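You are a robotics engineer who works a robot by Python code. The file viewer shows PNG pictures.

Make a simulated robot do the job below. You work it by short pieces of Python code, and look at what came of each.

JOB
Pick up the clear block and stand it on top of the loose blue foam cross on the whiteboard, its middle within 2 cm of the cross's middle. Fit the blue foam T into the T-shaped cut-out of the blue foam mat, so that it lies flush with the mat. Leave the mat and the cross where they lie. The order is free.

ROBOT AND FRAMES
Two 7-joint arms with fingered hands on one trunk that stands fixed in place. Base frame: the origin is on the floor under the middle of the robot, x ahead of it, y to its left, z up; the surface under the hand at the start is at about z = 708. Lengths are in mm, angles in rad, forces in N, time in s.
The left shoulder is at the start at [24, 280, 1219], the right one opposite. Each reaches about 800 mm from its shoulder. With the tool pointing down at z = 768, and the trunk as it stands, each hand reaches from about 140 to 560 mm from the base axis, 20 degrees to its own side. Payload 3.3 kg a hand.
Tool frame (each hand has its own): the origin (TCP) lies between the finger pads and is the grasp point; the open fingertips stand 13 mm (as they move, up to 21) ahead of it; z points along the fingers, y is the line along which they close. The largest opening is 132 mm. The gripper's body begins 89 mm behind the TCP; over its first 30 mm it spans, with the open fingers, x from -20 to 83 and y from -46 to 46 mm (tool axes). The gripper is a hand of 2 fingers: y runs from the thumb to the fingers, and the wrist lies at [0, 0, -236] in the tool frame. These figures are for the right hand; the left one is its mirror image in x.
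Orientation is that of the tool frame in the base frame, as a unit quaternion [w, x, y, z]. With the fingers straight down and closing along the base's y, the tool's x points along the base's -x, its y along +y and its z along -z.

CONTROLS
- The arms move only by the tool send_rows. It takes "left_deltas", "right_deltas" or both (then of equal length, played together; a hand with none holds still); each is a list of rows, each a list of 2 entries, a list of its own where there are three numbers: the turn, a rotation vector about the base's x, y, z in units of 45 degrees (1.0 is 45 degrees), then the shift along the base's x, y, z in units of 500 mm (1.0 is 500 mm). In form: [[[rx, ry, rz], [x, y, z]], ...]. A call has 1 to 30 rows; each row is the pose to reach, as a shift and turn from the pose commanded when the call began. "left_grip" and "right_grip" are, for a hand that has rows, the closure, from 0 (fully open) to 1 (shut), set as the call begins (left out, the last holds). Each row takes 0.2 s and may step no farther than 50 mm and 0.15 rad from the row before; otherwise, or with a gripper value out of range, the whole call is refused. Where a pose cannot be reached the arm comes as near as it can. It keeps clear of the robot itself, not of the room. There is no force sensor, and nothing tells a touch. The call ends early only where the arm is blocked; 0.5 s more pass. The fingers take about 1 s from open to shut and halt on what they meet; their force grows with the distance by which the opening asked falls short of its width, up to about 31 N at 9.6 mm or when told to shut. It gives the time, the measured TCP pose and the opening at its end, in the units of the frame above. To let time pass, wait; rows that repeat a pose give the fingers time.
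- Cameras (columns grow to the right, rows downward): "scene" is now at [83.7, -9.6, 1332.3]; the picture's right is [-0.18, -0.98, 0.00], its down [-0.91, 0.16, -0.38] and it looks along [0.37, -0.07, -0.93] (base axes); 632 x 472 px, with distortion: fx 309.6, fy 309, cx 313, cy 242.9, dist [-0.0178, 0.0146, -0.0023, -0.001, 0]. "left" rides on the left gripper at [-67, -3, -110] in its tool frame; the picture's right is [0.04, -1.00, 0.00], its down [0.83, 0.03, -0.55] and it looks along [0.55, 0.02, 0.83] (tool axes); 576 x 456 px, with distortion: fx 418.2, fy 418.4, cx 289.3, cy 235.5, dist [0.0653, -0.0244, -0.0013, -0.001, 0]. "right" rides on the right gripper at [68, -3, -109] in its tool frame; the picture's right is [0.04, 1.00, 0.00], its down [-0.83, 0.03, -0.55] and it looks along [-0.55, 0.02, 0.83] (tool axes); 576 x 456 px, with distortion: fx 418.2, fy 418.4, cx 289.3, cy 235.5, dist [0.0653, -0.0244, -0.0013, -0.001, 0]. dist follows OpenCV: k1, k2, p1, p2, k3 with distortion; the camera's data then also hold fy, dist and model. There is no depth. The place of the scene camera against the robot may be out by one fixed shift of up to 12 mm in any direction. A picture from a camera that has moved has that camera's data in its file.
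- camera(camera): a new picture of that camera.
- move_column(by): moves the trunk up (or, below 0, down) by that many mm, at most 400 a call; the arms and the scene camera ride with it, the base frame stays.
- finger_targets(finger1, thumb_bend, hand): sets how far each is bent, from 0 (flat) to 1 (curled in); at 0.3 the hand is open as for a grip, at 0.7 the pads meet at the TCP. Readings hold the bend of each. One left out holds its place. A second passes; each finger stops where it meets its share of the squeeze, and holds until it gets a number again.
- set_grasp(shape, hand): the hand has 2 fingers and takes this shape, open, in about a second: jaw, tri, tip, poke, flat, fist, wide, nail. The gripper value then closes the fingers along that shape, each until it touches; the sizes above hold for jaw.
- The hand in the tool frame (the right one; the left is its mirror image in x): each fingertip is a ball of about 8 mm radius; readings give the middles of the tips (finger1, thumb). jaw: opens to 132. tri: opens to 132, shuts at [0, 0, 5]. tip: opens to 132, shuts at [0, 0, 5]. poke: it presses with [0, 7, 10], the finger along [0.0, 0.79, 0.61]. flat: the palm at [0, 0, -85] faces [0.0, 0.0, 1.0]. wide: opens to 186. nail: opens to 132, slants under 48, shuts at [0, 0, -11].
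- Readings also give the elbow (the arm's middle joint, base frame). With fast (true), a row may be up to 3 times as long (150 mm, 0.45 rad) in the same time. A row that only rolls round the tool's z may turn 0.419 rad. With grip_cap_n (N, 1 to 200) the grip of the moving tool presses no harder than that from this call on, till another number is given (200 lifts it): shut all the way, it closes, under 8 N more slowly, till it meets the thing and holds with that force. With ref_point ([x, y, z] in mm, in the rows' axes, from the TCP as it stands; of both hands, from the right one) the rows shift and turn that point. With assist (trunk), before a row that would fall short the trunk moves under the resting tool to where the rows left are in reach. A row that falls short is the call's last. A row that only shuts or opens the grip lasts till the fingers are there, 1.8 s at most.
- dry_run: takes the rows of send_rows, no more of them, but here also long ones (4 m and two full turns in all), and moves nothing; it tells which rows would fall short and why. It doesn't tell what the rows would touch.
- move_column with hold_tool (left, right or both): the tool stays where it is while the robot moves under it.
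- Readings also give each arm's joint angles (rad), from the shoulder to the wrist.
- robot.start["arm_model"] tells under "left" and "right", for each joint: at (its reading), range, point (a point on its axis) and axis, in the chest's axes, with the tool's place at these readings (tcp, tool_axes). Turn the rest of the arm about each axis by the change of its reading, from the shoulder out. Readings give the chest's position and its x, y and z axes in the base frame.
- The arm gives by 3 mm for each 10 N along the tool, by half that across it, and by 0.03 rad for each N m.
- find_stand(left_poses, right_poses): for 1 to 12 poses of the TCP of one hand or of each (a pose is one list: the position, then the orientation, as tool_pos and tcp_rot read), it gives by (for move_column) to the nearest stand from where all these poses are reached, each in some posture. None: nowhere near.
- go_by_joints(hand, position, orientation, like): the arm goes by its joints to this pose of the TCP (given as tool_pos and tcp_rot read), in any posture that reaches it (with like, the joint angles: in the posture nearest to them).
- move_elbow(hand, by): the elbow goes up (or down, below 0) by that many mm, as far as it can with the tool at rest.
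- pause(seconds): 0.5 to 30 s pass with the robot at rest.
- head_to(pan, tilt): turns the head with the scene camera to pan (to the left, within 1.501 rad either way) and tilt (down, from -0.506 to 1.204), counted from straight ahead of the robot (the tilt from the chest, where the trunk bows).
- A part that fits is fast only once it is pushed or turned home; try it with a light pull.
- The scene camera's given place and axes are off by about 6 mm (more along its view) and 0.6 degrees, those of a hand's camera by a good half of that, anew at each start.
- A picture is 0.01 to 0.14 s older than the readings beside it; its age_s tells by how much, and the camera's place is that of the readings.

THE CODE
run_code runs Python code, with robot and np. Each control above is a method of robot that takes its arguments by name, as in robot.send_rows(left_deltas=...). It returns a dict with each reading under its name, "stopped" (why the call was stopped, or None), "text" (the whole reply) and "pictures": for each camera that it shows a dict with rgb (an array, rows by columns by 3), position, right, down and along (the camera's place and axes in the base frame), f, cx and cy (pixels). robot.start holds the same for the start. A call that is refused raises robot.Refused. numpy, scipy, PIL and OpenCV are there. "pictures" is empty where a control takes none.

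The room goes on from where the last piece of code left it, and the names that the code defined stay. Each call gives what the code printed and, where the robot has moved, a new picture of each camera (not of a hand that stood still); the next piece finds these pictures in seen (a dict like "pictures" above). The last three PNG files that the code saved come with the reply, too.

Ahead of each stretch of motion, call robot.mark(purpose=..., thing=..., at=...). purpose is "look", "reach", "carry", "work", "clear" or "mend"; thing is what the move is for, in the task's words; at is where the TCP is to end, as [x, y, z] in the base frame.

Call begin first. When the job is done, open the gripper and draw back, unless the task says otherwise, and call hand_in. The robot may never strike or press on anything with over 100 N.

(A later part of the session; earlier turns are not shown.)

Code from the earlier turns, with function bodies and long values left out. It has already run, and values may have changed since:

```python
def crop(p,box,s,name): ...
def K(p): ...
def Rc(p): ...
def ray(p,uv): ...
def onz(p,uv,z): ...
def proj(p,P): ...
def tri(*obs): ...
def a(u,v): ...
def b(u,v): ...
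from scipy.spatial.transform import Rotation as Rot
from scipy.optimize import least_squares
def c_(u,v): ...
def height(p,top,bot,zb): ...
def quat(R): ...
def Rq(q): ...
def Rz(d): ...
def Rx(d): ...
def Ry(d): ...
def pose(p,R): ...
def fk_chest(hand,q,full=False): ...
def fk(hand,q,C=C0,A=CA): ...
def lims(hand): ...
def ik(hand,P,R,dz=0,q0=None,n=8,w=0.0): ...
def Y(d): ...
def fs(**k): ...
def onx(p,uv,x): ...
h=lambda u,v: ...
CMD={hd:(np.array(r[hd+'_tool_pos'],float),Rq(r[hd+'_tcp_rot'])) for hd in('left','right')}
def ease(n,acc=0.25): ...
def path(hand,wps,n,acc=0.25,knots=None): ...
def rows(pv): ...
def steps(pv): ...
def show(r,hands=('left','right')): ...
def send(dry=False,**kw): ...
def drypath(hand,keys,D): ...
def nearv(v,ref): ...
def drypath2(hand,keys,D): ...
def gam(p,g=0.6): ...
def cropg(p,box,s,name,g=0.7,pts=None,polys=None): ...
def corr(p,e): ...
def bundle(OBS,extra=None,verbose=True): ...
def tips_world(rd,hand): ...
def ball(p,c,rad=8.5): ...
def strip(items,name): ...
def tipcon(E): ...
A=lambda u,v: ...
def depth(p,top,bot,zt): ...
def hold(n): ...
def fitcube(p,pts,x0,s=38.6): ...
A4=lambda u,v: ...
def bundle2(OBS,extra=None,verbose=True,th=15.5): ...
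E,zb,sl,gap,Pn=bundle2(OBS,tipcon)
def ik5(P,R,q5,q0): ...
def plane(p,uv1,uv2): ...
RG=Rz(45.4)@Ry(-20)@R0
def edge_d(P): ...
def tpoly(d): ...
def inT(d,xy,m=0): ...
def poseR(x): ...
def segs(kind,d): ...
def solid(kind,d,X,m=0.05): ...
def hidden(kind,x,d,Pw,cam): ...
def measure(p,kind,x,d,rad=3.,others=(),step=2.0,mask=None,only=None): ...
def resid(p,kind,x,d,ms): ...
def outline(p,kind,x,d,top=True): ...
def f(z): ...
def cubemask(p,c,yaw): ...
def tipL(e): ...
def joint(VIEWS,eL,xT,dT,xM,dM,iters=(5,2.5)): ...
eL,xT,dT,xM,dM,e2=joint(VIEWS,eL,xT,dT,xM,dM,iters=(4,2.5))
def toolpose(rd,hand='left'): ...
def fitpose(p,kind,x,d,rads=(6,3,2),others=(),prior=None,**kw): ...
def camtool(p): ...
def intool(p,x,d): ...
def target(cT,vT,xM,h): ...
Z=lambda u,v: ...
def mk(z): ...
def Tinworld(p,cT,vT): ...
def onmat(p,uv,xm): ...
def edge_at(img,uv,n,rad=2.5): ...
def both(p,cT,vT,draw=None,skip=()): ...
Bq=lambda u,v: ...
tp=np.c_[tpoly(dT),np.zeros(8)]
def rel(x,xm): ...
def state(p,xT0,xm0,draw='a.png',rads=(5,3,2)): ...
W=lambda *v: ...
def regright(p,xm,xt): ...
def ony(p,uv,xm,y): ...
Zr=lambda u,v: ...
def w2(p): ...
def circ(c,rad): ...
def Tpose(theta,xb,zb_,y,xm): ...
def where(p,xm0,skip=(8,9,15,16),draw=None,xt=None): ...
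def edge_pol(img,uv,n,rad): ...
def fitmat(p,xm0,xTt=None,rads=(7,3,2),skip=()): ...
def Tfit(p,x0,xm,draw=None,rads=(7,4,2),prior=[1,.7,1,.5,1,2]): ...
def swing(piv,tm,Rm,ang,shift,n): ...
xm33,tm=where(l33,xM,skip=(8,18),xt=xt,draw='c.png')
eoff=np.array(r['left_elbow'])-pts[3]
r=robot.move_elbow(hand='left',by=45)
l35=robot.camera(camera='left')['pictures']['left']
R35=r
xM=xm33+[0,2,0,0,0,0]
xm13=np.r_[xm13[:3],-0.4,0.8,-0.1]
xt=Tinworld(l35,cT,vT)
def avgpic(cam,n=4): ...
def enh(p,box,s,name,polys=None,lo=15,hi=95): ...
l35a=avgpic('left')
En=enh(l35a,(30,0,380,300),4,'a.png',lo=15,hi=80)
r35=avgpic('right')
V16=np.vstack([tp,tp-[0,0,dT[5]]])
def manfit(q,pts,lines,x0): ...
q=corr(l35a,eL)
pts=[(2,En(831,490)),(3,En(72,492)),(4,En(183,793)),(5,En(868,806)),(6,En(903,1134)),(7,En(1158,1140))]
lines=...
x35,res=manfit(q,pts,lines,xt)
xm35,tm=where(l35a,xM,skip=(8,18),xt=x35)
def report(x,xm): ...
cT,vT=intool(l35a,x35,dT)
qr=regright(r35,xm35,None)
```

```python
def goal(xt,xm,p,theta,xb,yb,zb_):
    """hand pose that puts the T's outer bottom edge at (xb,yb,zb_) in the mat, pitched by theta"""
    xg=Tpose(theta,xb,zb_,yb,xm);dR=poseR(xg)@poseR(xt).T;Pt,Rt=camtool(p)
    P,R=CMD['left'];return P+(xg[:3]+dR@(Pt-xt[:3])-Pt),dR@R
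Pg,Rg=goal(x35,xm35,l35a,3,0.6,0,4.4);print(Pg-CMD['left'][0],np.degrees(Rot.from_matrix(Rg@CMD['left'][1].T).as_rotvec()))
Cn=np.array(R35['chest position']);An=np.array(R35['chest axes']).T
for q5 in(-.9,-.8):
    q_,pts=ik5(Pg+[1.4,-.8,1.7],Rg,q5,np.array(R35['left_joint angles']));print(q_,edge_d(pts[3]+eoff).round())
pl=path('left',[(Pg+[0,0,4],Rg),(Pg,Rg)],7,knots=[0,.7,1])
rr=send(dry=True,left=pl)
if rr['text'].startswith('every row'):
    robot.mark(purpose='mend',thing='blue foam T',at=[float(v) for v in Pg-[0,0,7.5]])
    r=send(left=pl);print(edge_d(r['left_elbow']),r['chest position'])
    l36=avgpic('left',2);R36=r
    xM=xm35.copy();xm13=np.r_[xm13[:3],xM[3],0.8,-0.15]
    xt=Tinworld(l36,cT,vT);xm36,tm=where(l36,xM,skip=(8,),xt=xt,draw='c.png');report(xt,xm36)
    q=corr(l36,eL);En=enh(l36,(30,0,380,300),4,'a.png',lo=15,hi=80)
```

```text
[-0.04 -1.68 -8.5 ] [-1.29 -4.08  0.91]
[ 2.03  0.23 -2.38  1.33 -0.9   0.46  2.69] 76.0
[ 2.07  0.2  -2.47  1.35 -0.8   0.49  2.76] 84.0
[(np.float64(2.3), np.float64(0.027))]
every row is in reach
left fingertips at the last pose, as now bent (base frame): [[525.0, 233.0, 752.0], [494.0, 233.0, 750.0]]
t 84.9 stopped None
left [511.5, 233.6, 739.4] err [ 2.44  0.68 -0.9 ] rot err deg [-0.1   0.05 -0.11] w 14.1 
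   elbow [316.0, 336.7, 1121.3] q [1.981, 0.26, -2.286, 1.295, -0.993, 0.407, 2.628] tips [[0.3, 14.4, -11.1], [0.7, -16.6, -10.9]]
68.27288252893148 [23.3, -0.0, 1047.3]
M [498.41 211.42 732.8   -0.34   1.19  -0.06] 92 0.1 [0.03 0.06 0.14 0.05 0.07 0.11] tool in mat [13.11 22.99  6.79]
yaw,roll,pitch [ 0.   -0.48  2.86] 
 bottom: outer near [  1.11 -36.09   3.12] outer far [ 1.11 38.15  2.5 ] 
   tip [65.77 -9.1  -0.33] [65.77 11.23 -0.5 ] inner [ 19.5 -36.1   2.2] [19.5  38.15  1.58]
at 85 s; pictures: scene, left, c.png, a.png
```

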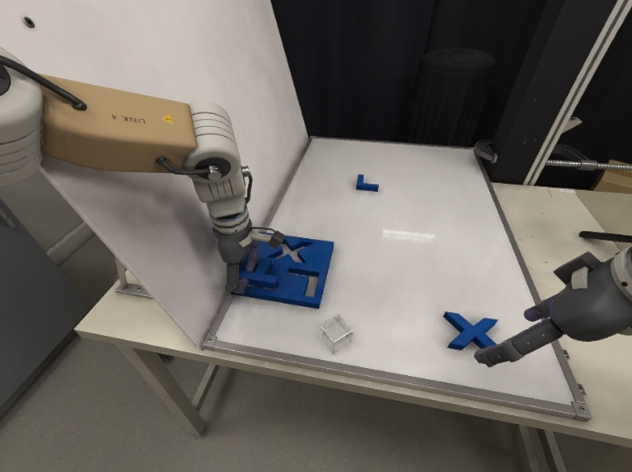

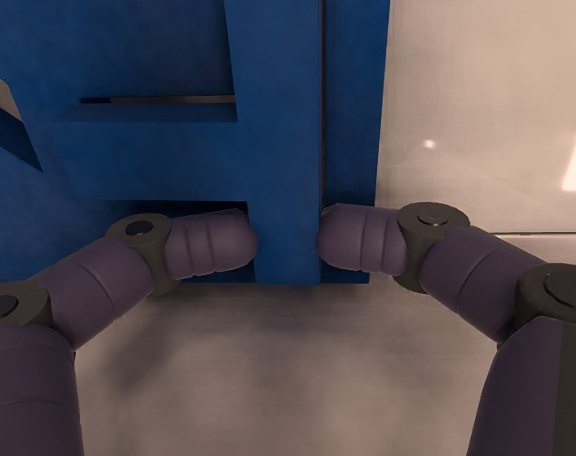

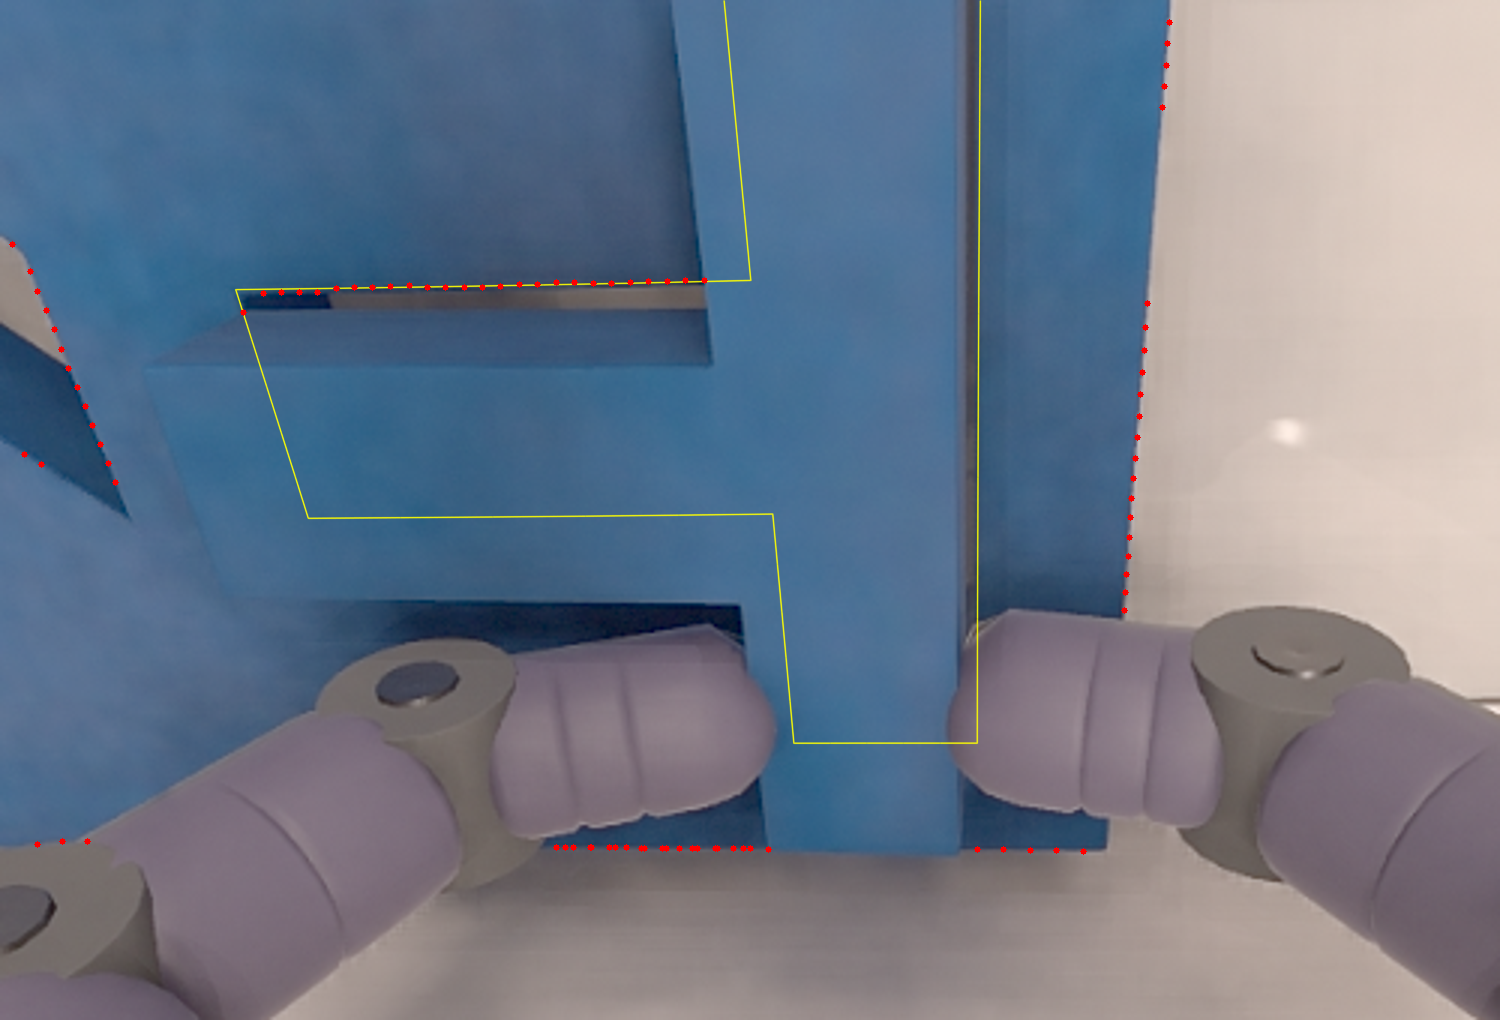

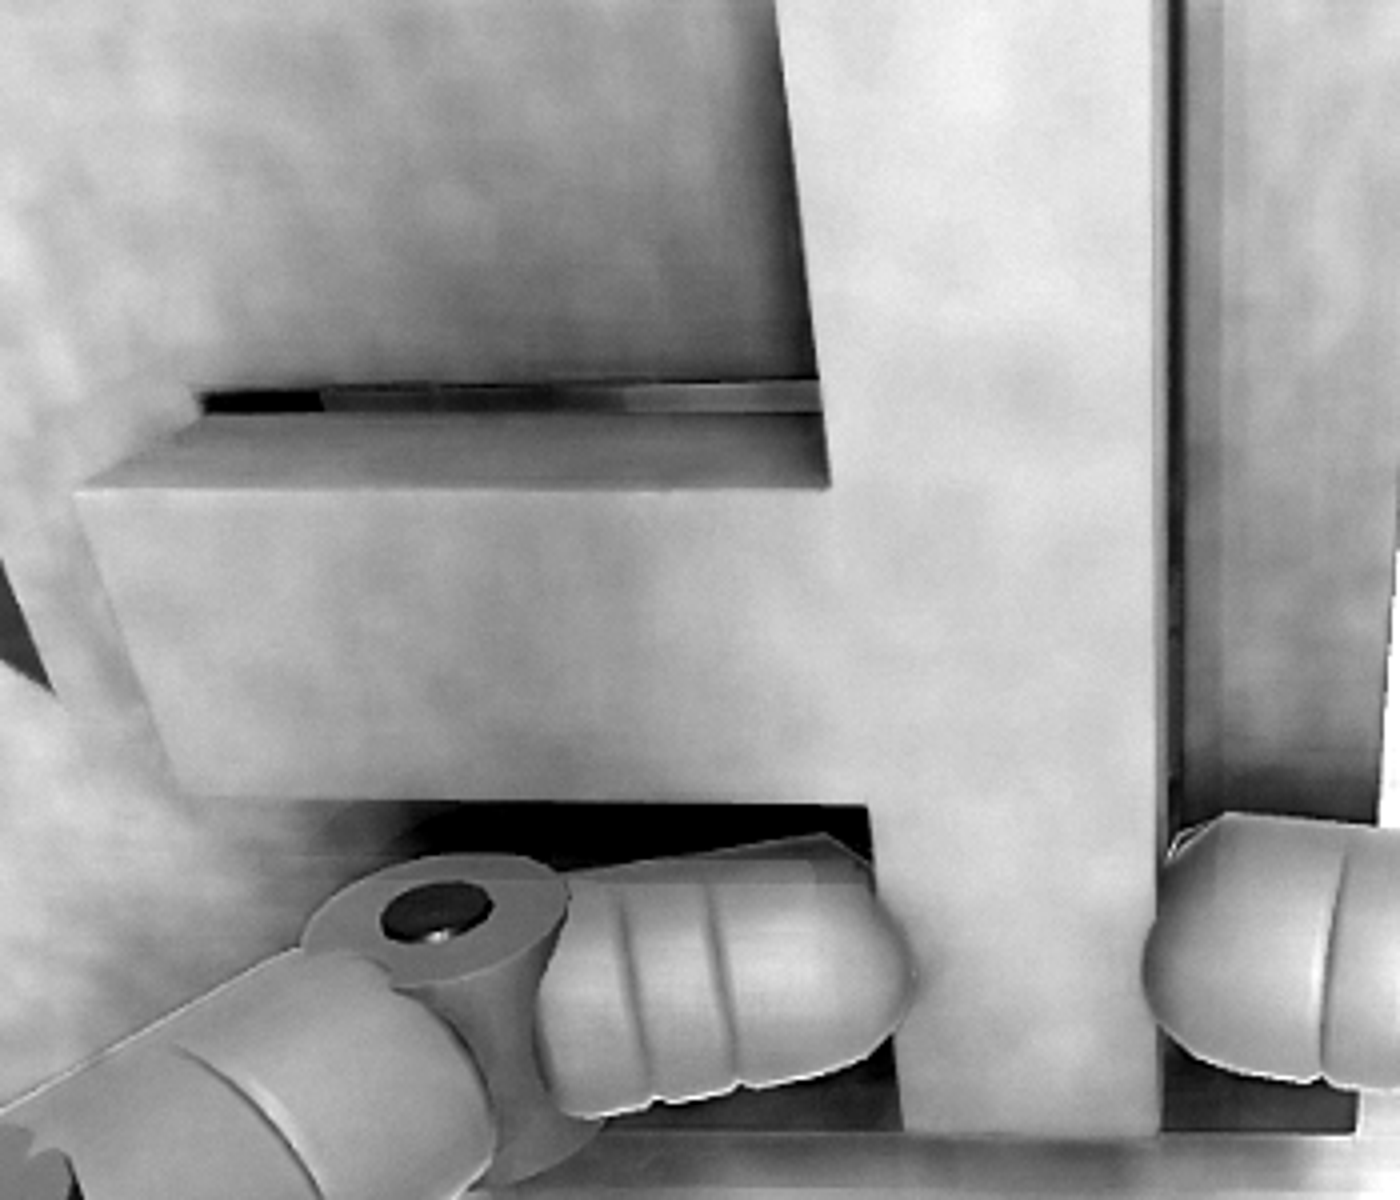

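```python
robot.mark(purpose='mend',thing='left elbow, off the side board',at=[float(v) for v in CMD['left'][0]])
r=robot.move_elbow(hand='left',by=24);show(r,['left']);print(edge_d(r['left_elbow']),r['chest position'])
l37=avgpic('left',2)
xM=xm36.copy();xm13=np.r_[xm13[:3],xM[3],0.8,-0.15]
xt=Tinworld(l37,cT,vT);xm37,tm=where(l37,xM,skip=(8,),xt=xt);V,e=report(xt,xm37)
En=enh(l37,(30,0,380,300),4,'a.png',lo=15,hi=80)
```

```text
t 85.8 stopped None
left [511.9, 232.9, 739.8] err [ 2.84 -0.02 -0.5 ] rot err deg [-0.02  0.13 -0.11] w 14.1 
   elbow [313.1, 322.4, 1137.2] q [2.056, 0.202, -2.473, 1.344, -0.799, 0.489, 2.749] tips [[0.3, 14.4, -11.1], [0.7, -16.6, -10.9]]
83.34607110617334 [23.4, -0.2, 1047.1]
M [498.27 210.48 733.32  -0.35   0.84  -0.01] 100 0.09 [0.02 0.07 0.13 0.06 0.07 0.11] tool in mat [12.99 22.13  6.7 ]
yaw,roll,pitch [-0.05 -0.16  2.82] 
 bottom: outer near [  0.95 -36.92   2.7 ] outer far [ 1.01 37.33  2.49] 
   tip [65.64 -9.97 -0.56] [65.65 10.37 -0.62] inner [ 19.34 -36.94   1.79] [19.41 37.31  1.59]
at 86 s; pictures: scene, a.png
```

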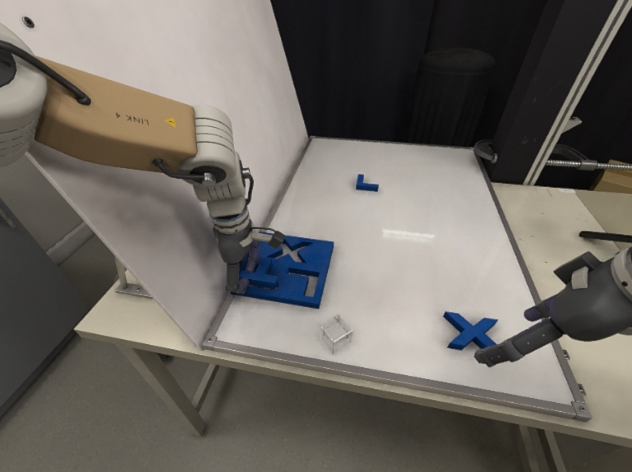

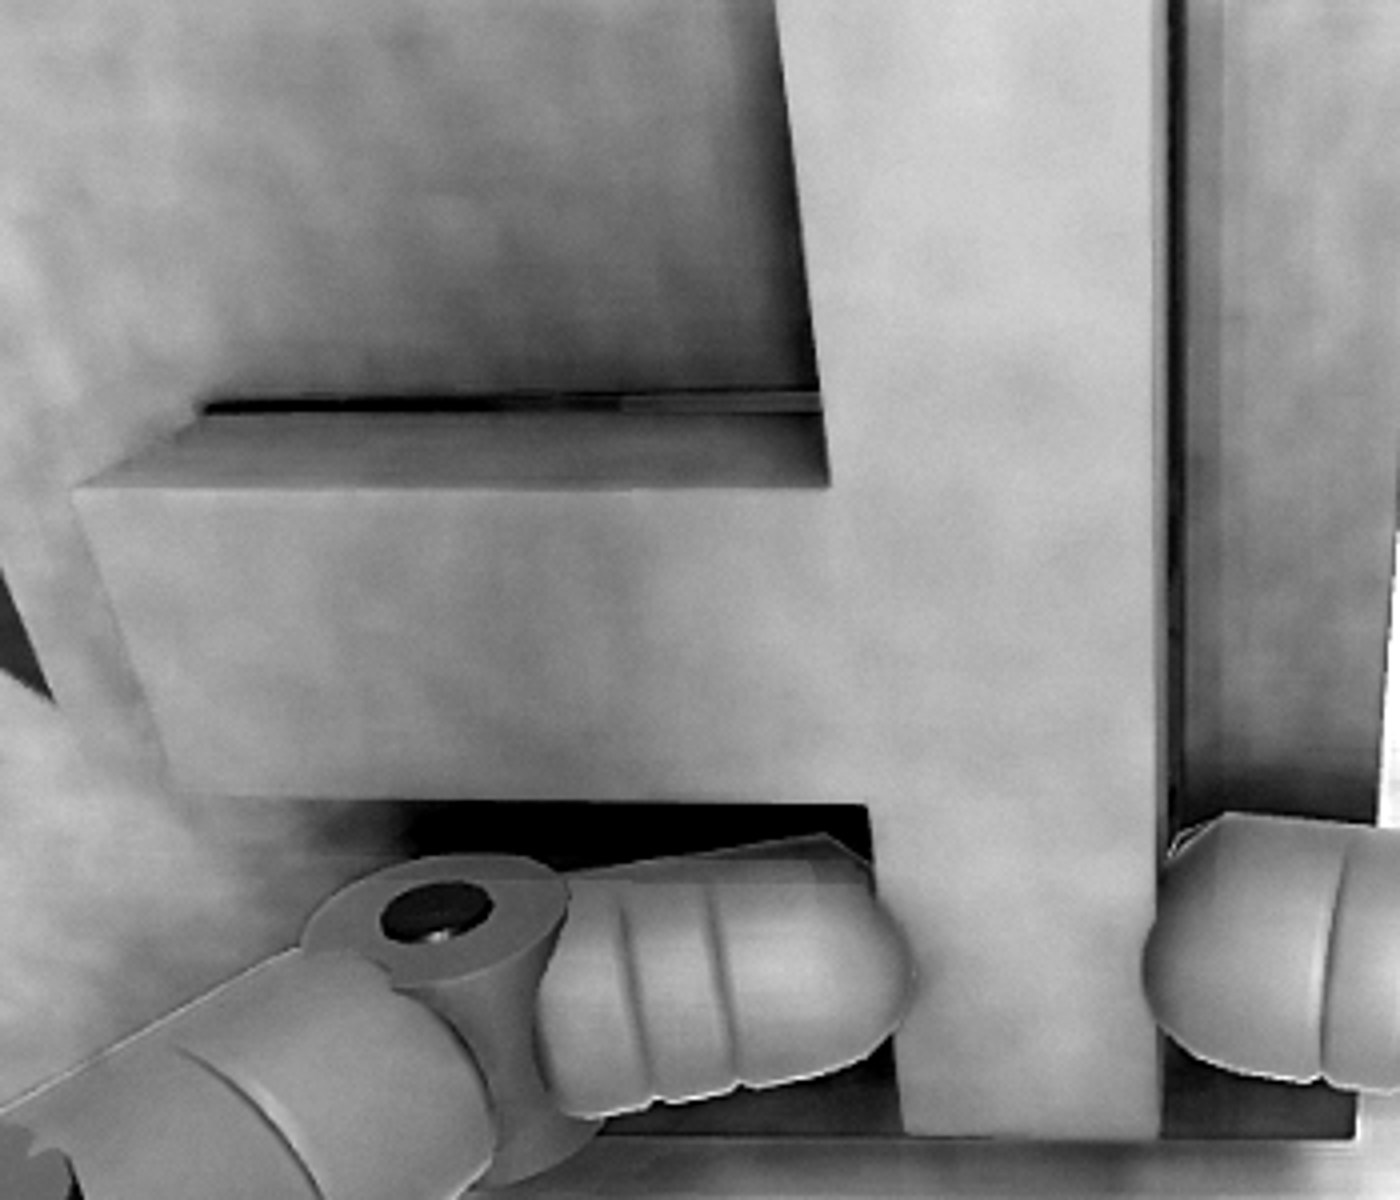

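```python
P,R=CMD['left'];Rm=poseR(xm37)
robot.mark(purpose='carry',thing='blue foam T',at=[float(v) for v in P+Rm@[-.3,-.2,-5.5]])
r=send(left=path('left',[(P+Rm@[-.3,-.2,-5.5],R)],3,acc=0));print(edge_d(r['left_elbow']),r['chest position'])
l38=avgpic('left',2)
xt=Tinworld(l38,cT,vT);xm38,tm=where(l38,xM,skip=(8,),xt=xt);V,e=report(xt,xm38)
En=enh(l38,(30,0,380,300),4,'a.png',lo=15,hi=80)
r38=avgpic('right',2);cropg(r38,(370,280,500,410),9,'b.png',g=0.6)
```

```text
t 86.8 stopped None
left [510.7, 234.6, 735.3] err [1.94 1.79 0.5 ] rot err deg [-0.1   0.05 -0.11] w 14.1 
   elbow [315.6, 323.8, 1130.9] q [2.035, 0.216, -2.431, 1.33, -0.841, 0.466, 2.721] tips [[0.3, 14.4, -11.1], [0.7, -16.6, -10.9]]
79.45822256291483 [24.0, -0.3, 1045.0]
M [498.88 211.3  731.48  -0.4    0.86  -0.04] 96 0.1 [0.03 0.05 0.13 0.04 0.08 0.1 ] tool in mat [13.1  22.18  1.35]
yaw,roll,pitch [ 0.07 -0.22  2.95] 
 bottom: outer near [  1.17 -36.91  -2.56] outer far [ 1.08 37.34 -2.85] 
   tip [65.79 -9.81 -5.99] [65.77 10.52 -6.07] inner [ 19.56 -36.89  -3.5 ] [19.46 37.36 -3.79]
at 87 s; pictures: scene, left, a.png, b.png
```

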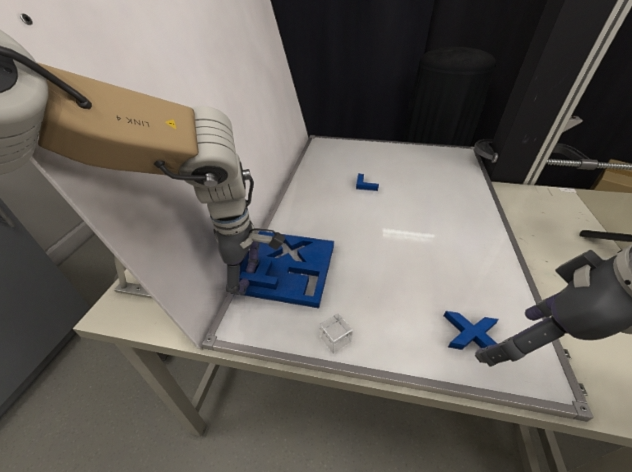

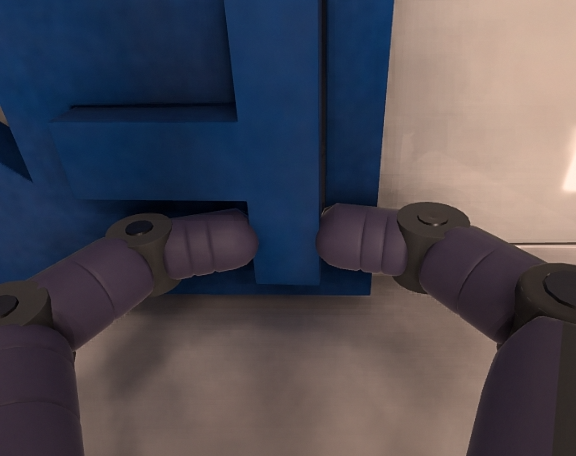

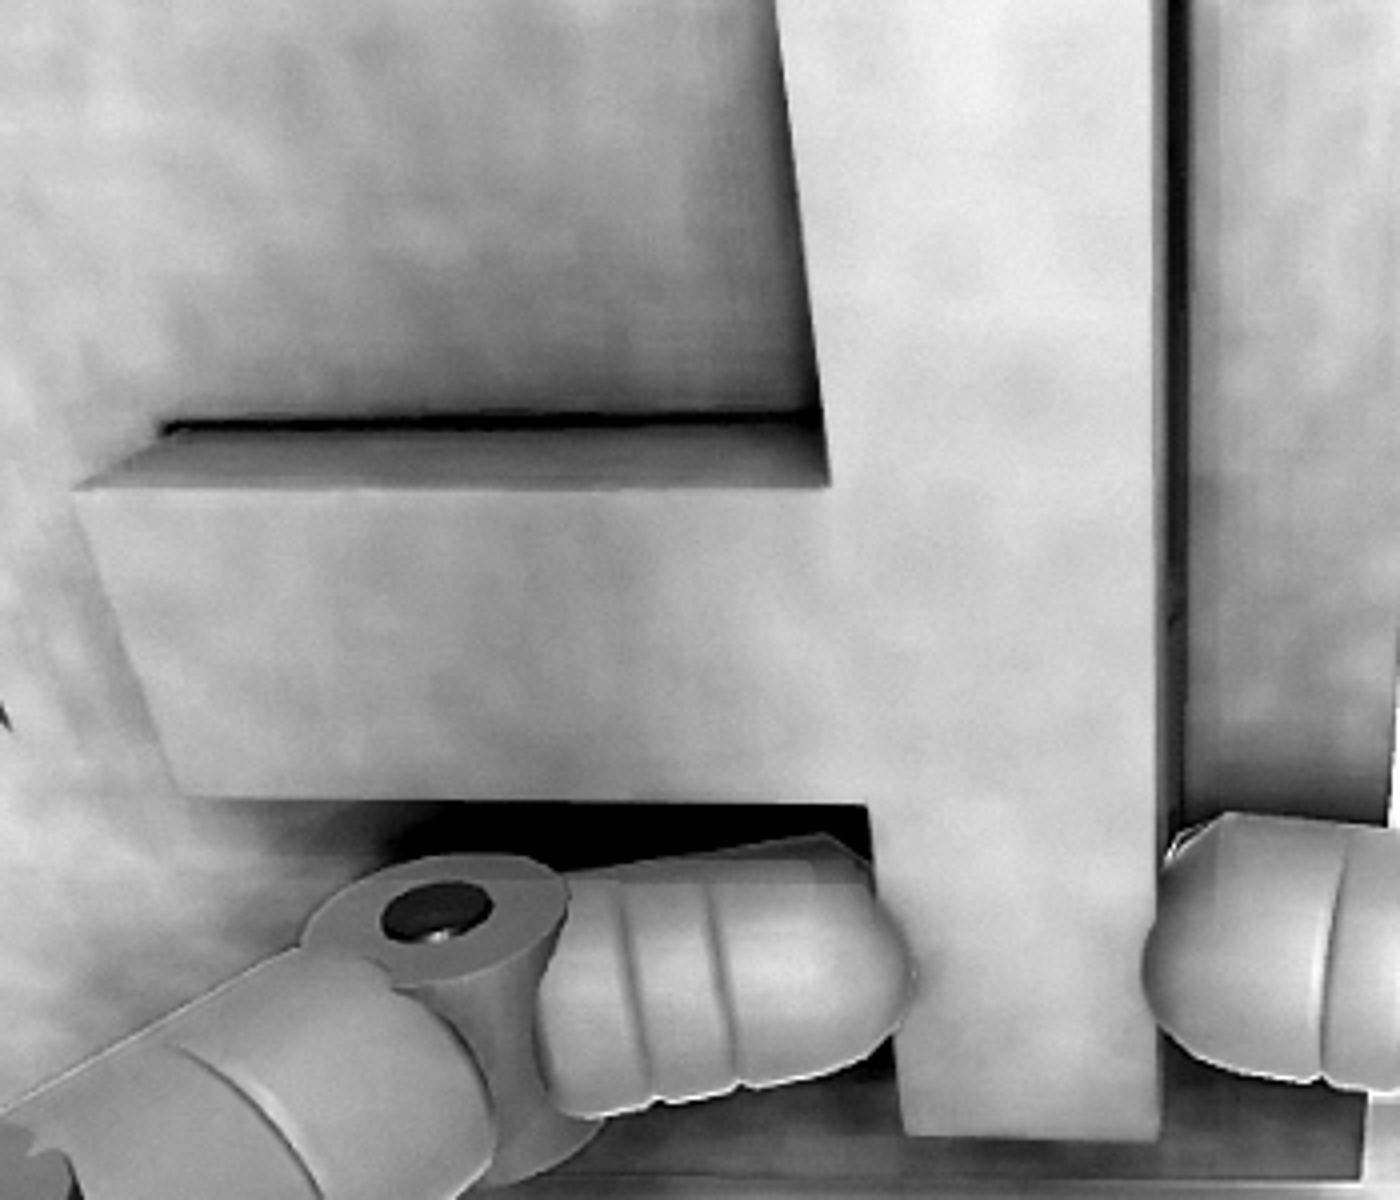

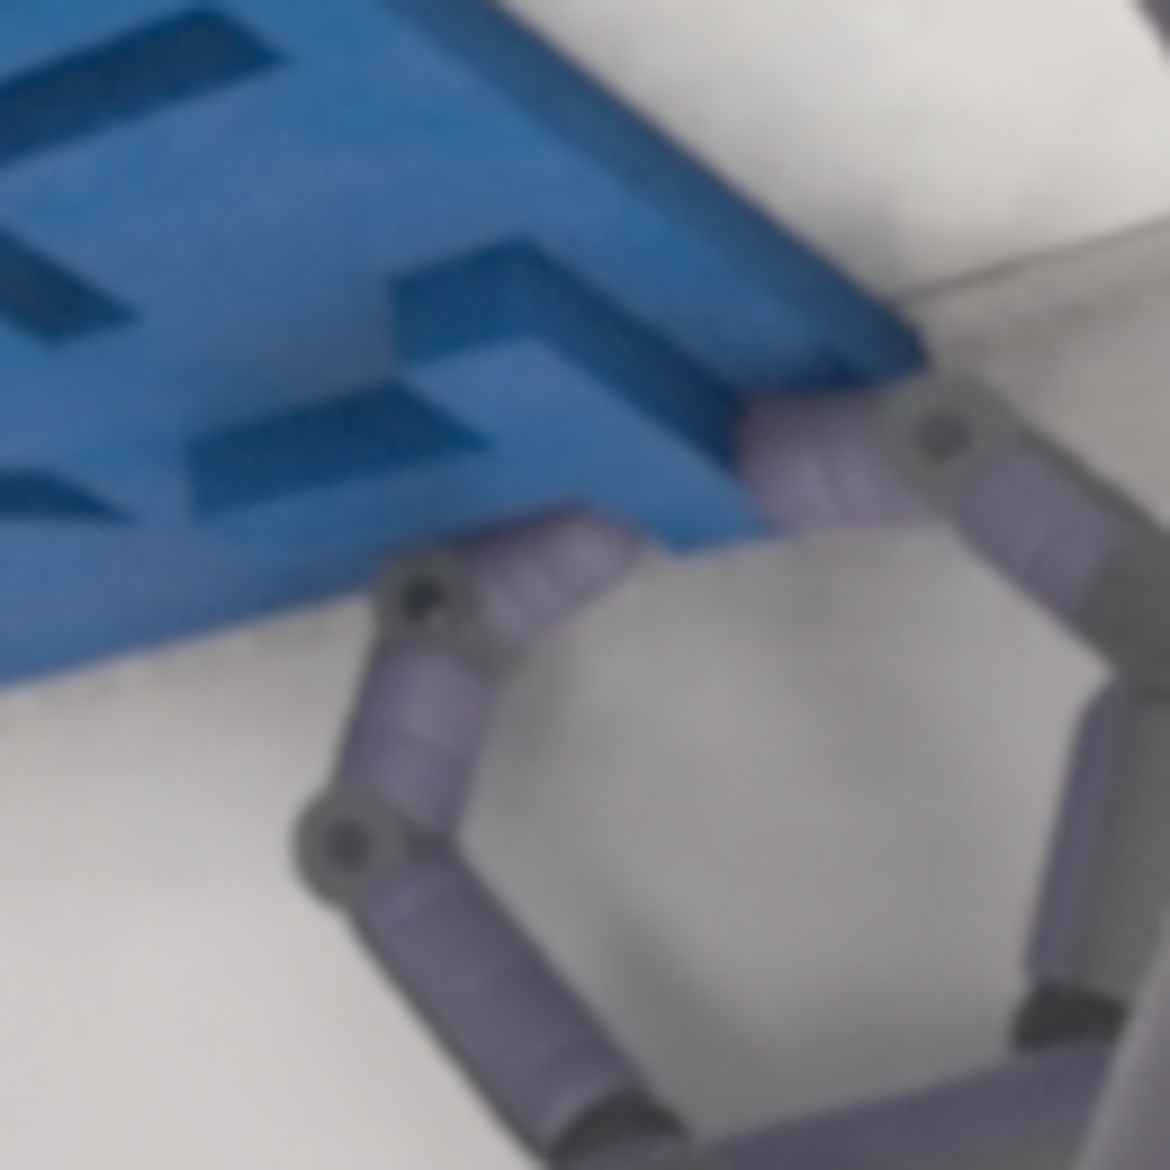

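```python
robot.mark(purpose='clear',thing='blue foam T',at=[float(v) for v in CMD['left'][0]])
r=send(left=hold(1),left_grip=0.79);print(edge_d(r['left_elbow']),r['chest position'])
l39=avgpic('left',2)
xm39,tm=where(l39,xM,skip=(8,))
En=enh(l39,(30,0,400,320),4,'a.png',lo=15,hi=80)
r39=avgpic('right',2);cropg(r39,(370,280,500,410),9,'b.png',g=0.6)
```

```text
t 87.9 stopped None
left [510.6, 234.4, 735.3] err [1.84 1.59 0.5 ] rot err deg [-0.09  0.05 -0.19] w 25.6 
   elbow [315.6, 323.8, 1130.9] q [2.035, 0.215, -2.431, 1.33, -0.841, 0.466, 2.721] tips [[0.0, 22.3, -10.8], [-0.1, -23.3, -10.9]]
79.45822256291483 [24.0, -0.2, 1045.0]
M [499.03 211.26 731.7   -0.19   0.85   0.2 ] 132 0.1 [0.02 0.04 0.07 0.04 0.05 0.06] tool in mat [13.04 22.04  1.19]
at 88 s; pictures: scene, left, a.png, b.png
```

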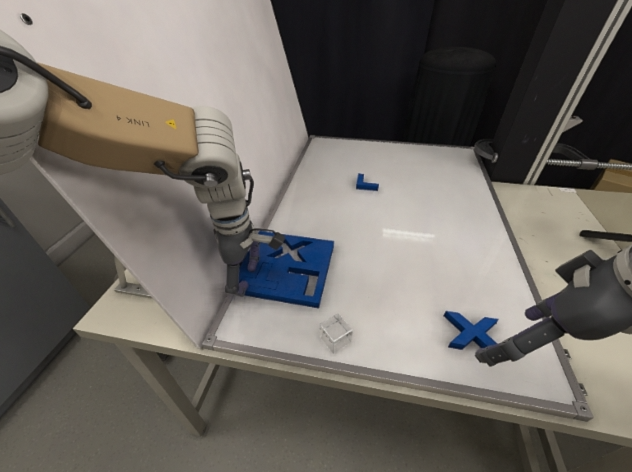

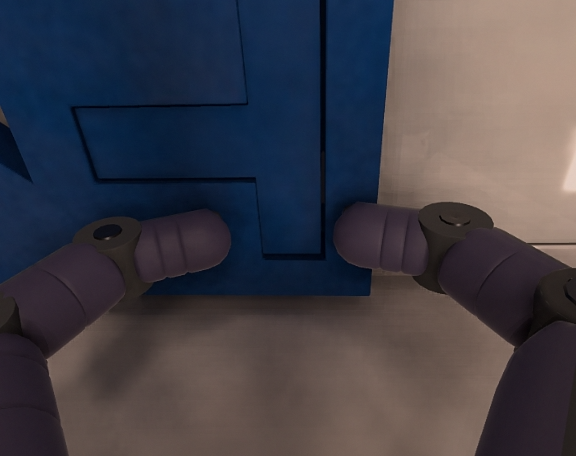

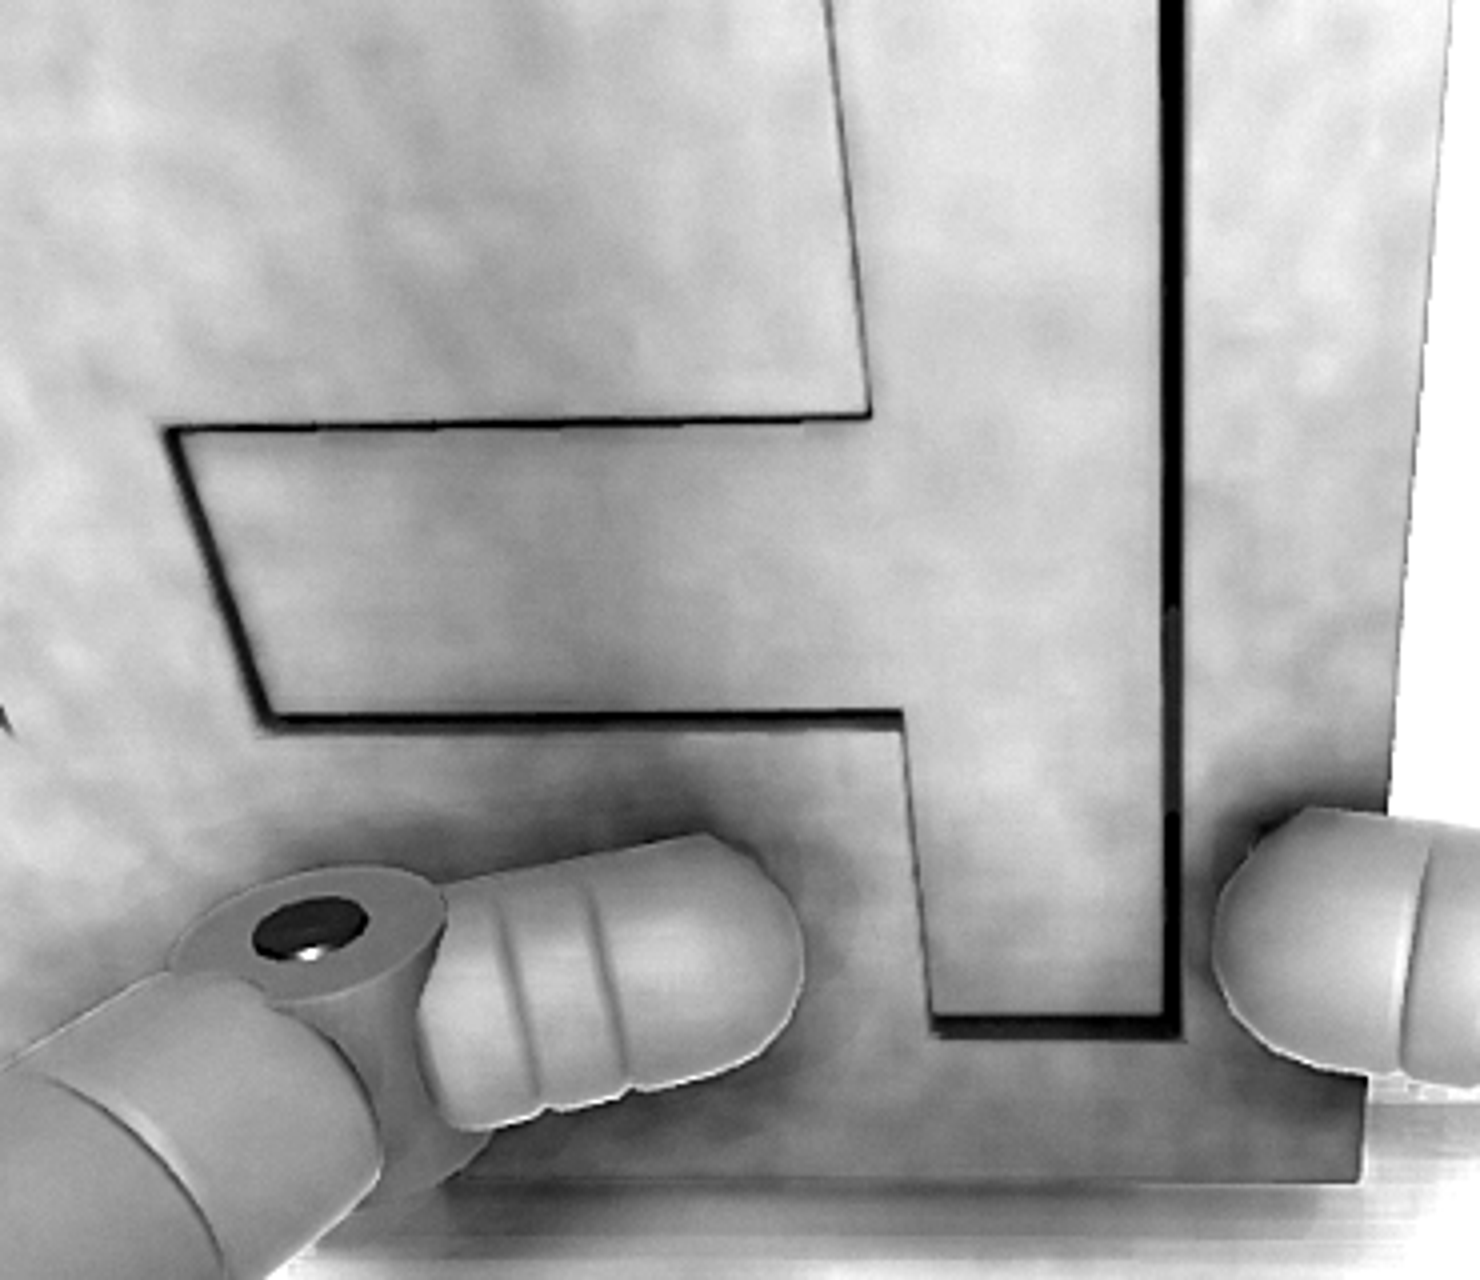

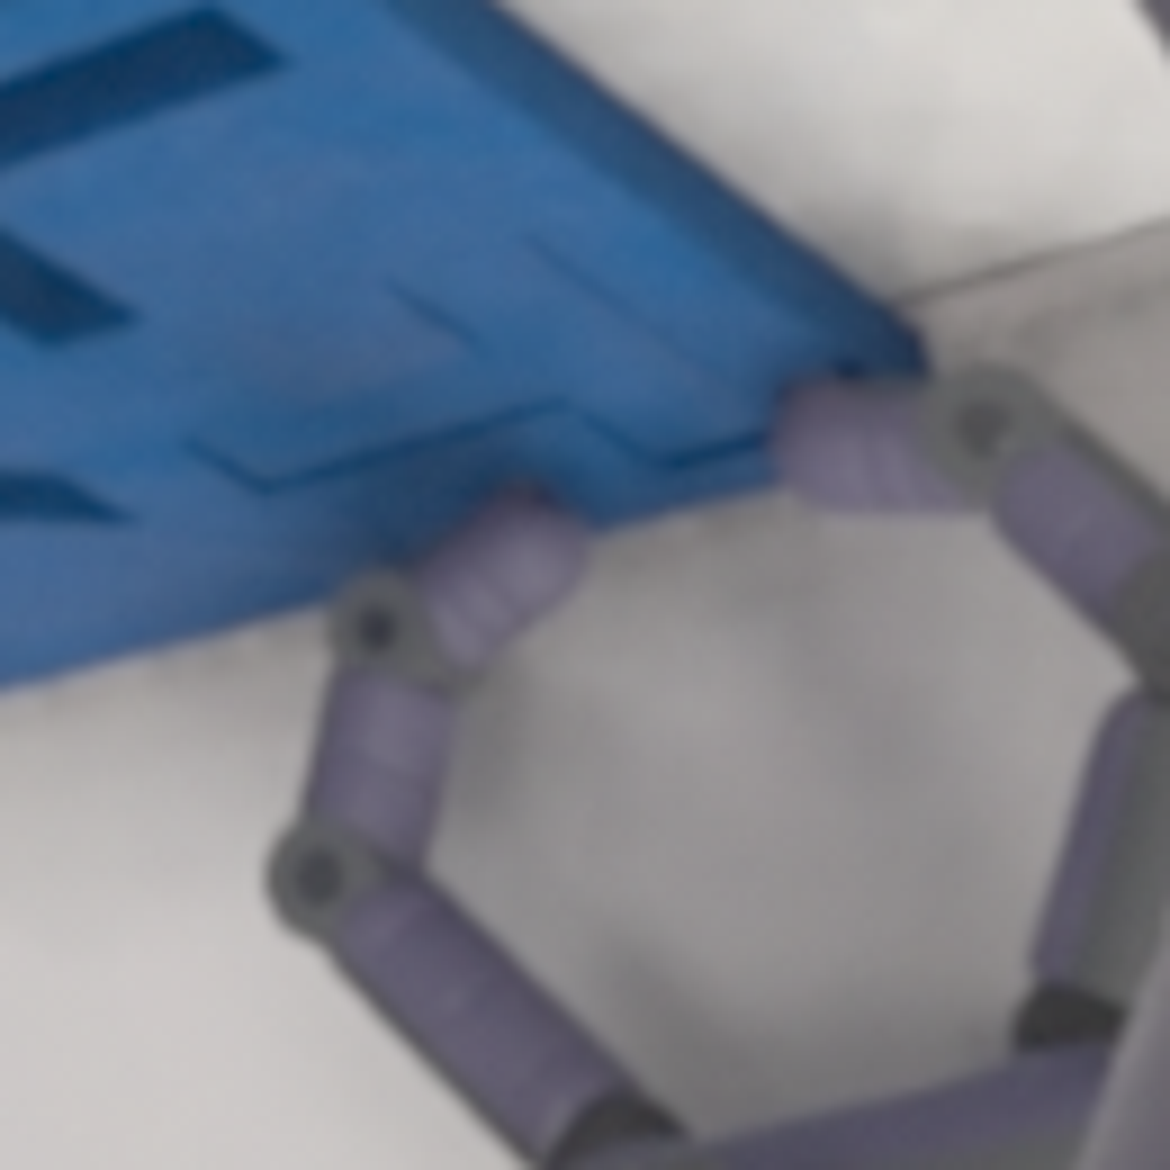

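```python
q=corr(l39,eL)
pts=[(4,En(276,711)),(5,En(901,708)),(6,En(935,1013)),(7,En(1162,1012))]
lines=[((0,7),En(1158,20)),((0,7),En(1160,500)),((3,4),En(183,440)),((3,4),En(228,575)),((2,3),En(300,433)),((2,3),En(800,423))]
x39,res=manfit(q,pts,lines,Tpose(0,1,-17.5,0,xm39));print(res);print('T top corners in mat frame\n',rel(x39,xm39)[:8])
Cn=np.array(r['chest position']);An=np.array(r['chest axes']).T
for Pq,Rq_ in(((513,222,765),Ry(-1)@Y(269)),((514,195,830),Y(269))):
  for q5 in(-.95,-1.15,-1.4):
    q_,pts=ik5(np.array(Pq,float),Rq_,q5,np.array(r['left_joint angles']));print(Pq,q5,edge_d(pts[3]+eoff).round())
gR=np.array([425.3,45.2,735.3])-6*RG[:,2]
pl=path('left',[((513,220,768),Ry(-1)@Y(269)),((514,195,830),Y(269))],8,acc=.15)
pl=tuple(np.vstack([a_]+[a_[-1:]]*8) for a_ in pl)
pr=path('right',[((395,-40,835),RG),(gR-50*RG[:,2]+[1.5,0,0],RG)],16,knots=[0,.6,1])
rr=send(dry=True,left=pl,right=pr)
```

```text
[-0.07  0.3   0.57  0.2  -0.25 -0.35  0.08  0.19 -0.17 -0.17 -0.13  0.16 -0.48  0.08]
T top corners in mat frame
 [[  1.46 -36.86  -1.12]
 [ 19.87 -36.9   -1.22]
 [ 19.93  -9.88  -1.86]
 [ 66.26  -9.98  -2.12]
 [ 66.3   10.35  -2.6 ]
 [ 19.97  10.44  -2.33]
 [ 20.02  37.33  -2.96]
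 [  1.61  37.37  -2.85]]
(513, 222, 765) -0.95 92.0
(513, 222, 765) -1.15 79.0
(513, 222, 765) -1.4 66.0
(514, 195, 830) -0.95 134.0
(514, 195, 830) -1.15 125.0
(514, 195, 830) -1.4 115.0
[(np.float64(15.1), np.float64(0.025)), (np.float64(19.0), np.float64(0.001))]
every row is in reach
left fingertips at the last pose, as now bent (base frame): [[539.0, 194.0, 841.0], [494.0, 195.0, 841.0]]
right fingertips at the last pose, as now bent (base frame): [[376.0, 68.0, 785.0], [449.0, -4.0, 785.0]]
at 88 s; pictures: scene
```

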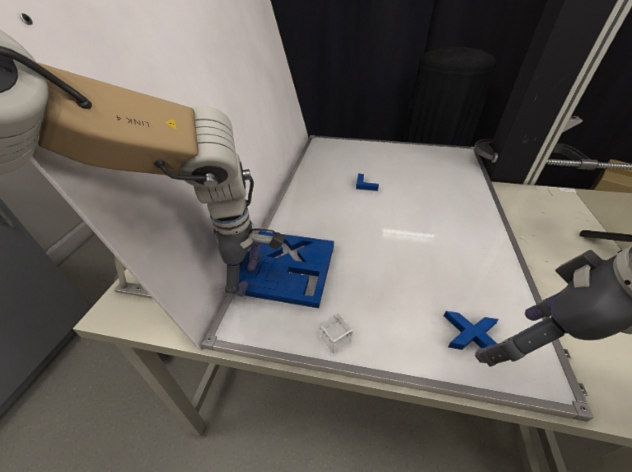

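```python
robot.mark(purpose='reach',thing='clear block',at=[float(v) for v in gR])
r=send(left=pl,right=pr);print(edge_d(r['left_elbow']),r['chest position'])
```

```text
t 92.1 stopped None
left [517.5, 195.5, 831.5] err [3.5 0.5 1.5] rot err deg [-0.24 -0.08  0.19] w 25.8 
   elbow [311.7, 278.4, 1154.2] q [2.091, 0.075, -2.234, 1.014, -1.253, 0.689, 2.461] tips [[0.0, 22.3, -10.8], [-0.1, -23.3, -10.9]]
right [411.1, 31.1, 789.1] err [-2.25 -0.46  1.18] rot err deg [-0.13 -0.27 -0.08] w 83.0 
   elbow [318.6, -239.4, 1117.0] q [1.923, -0.045, -1.765, 1.648, -1.134, -0.04, 0.927] tips [[-0.3, 51.1, 4.2], [-0.3, -51.1, 4.2]]
123.841466519911 [22.9, -0.1, 1047.6]
at 92 s; pictures: scene, right, left
```

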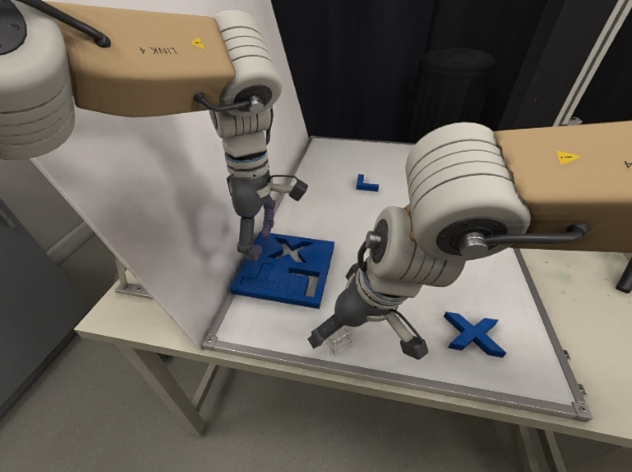

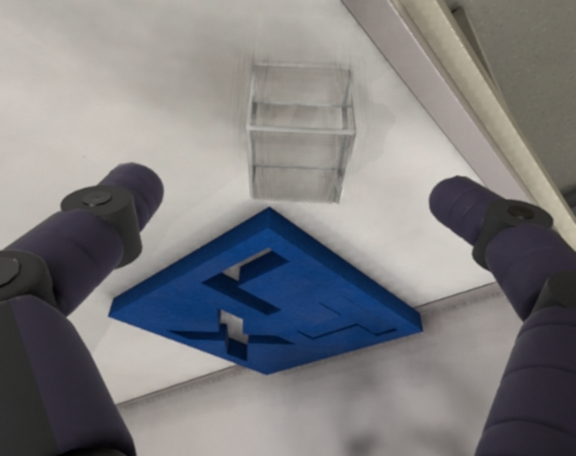

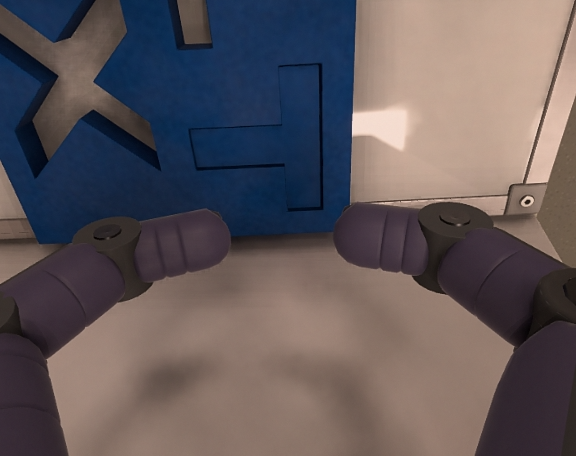

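```python
P40=dict(seen);R40=r;r40=seen['right']
qr=corr(r40,E['right'])
cub=lambda c,yaw,s=39.6:[c+Rz(yaw)@np.array(v)*s/2 for v in[(1,1,1),(1,-1,1),(-1,-1,1),(-1,1,1),(1,1,1),(1,1,-1),(-1,1,-1),(-1,1,1),(-1,1,-1),(-1,-1,-1),(-1,-1,1),(-1,-1,-1),(1,-1,-1),(1,-1,1)]]
Ab=cropg(r40,(220,40,380,230),6,'a.png',g=1.2,pts=proj(qr,cub(np.array([425.3,45.2,734.3]),45.4)))
```

```text
at 92 s; pictures: a.png
```

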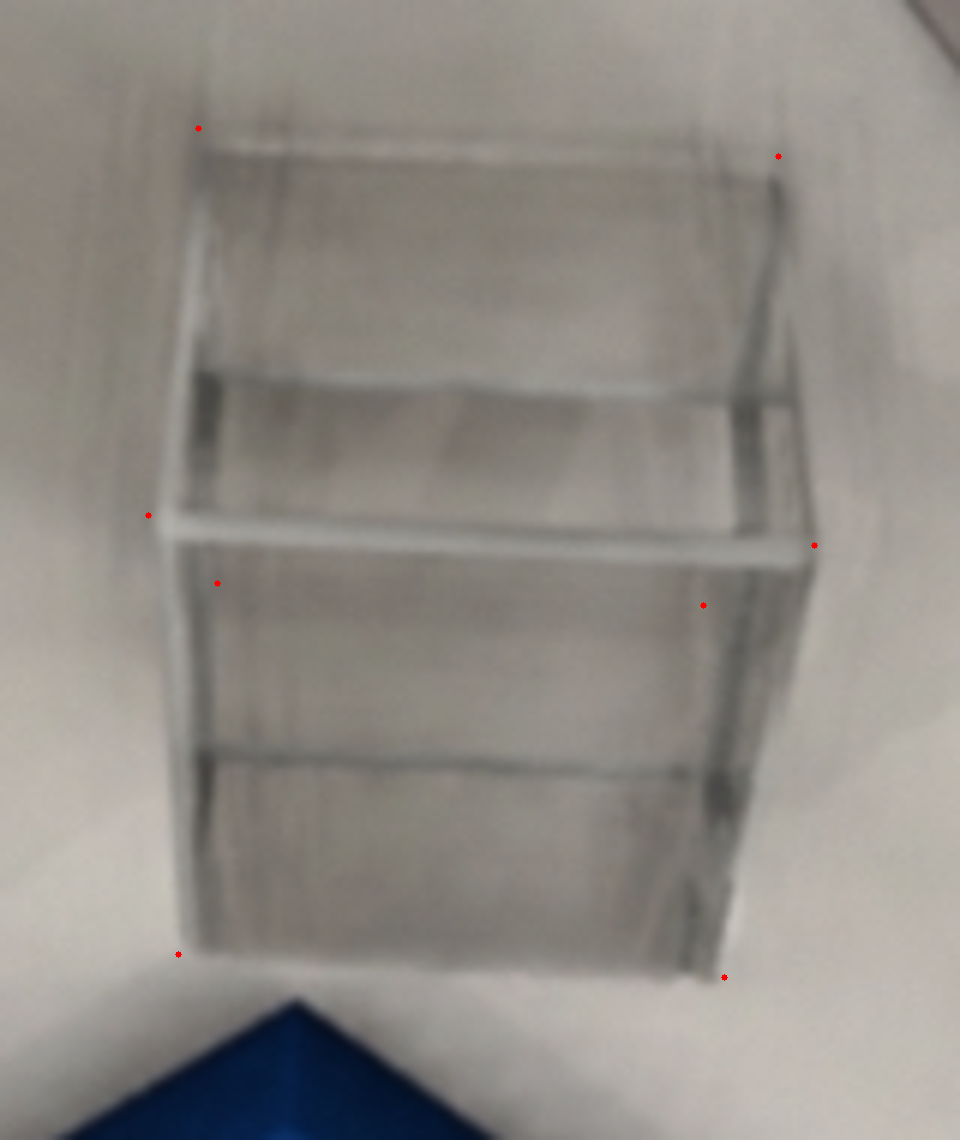

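```python
robot.mark(purpose='reach',thing='clear block',at=[float(v) for v in gR])
pr=path('right',[(gR+[1.7,0.5,-0.5],RG)],7)
r=send(right=pr,left=hold(7),right_grip=0.53,left_grip=0.0,grip_cap_n=200)
r41=robot.camera(camera='right')['pictures']['right']
r=send(right=hold(1),right_grip=1.0,grip_cap_n=7.5);print(r['right_bend'],r['left_gripper_width'])
cropg(r41,(140,60,460,330),3,'a.png',g=1.0)
```

```text
t 93.9 stopped None
right [424.8, 42.9, 741.9] err [-0.76 -1.34  1.46] rot err deg [-0.28 -0.21 -0.09] w 61.8 
   elbow [319.4, -220.6, 1083.4] q [1.815, -0.105, -1.843, 1.513, -1.061, -0.098, 0.838] tips [[-0.1, 39.1, 5.4], [0.5, -39.7, 4.8]]
left [517.4, 195.5, 831.5] err [3.4 0.5 1.5] rot err deg [-0.24 -0.08  0.19] w 131.3 
   elbow [311.7, 278.4, 1154.2] q [2.091, 0.075, -2.234, 1.014, -1.253, 0.688, 2.463] tips [[0.5, 73.9, 5.6], [0.0, -73.7, 4.6]]
t 95.6 stopped None
right [424.8, 42.8, 741.9] err [-0.76 -1.44  1.46] rot err deg [-0.12 -0.26 -0.18] w 36.8 
   elbow [323.0, -223.6, 1082.9] q [1.815, -0.105, -1.843, 1.515, -1.061, -0.099, 0.84] tips [[0.3, 26.6, 5.4], [0.0, -26.0, 4.1]]
[0.59, 0.59] 131.3
at 96 s; pictures: scene, right, left, a.png
```

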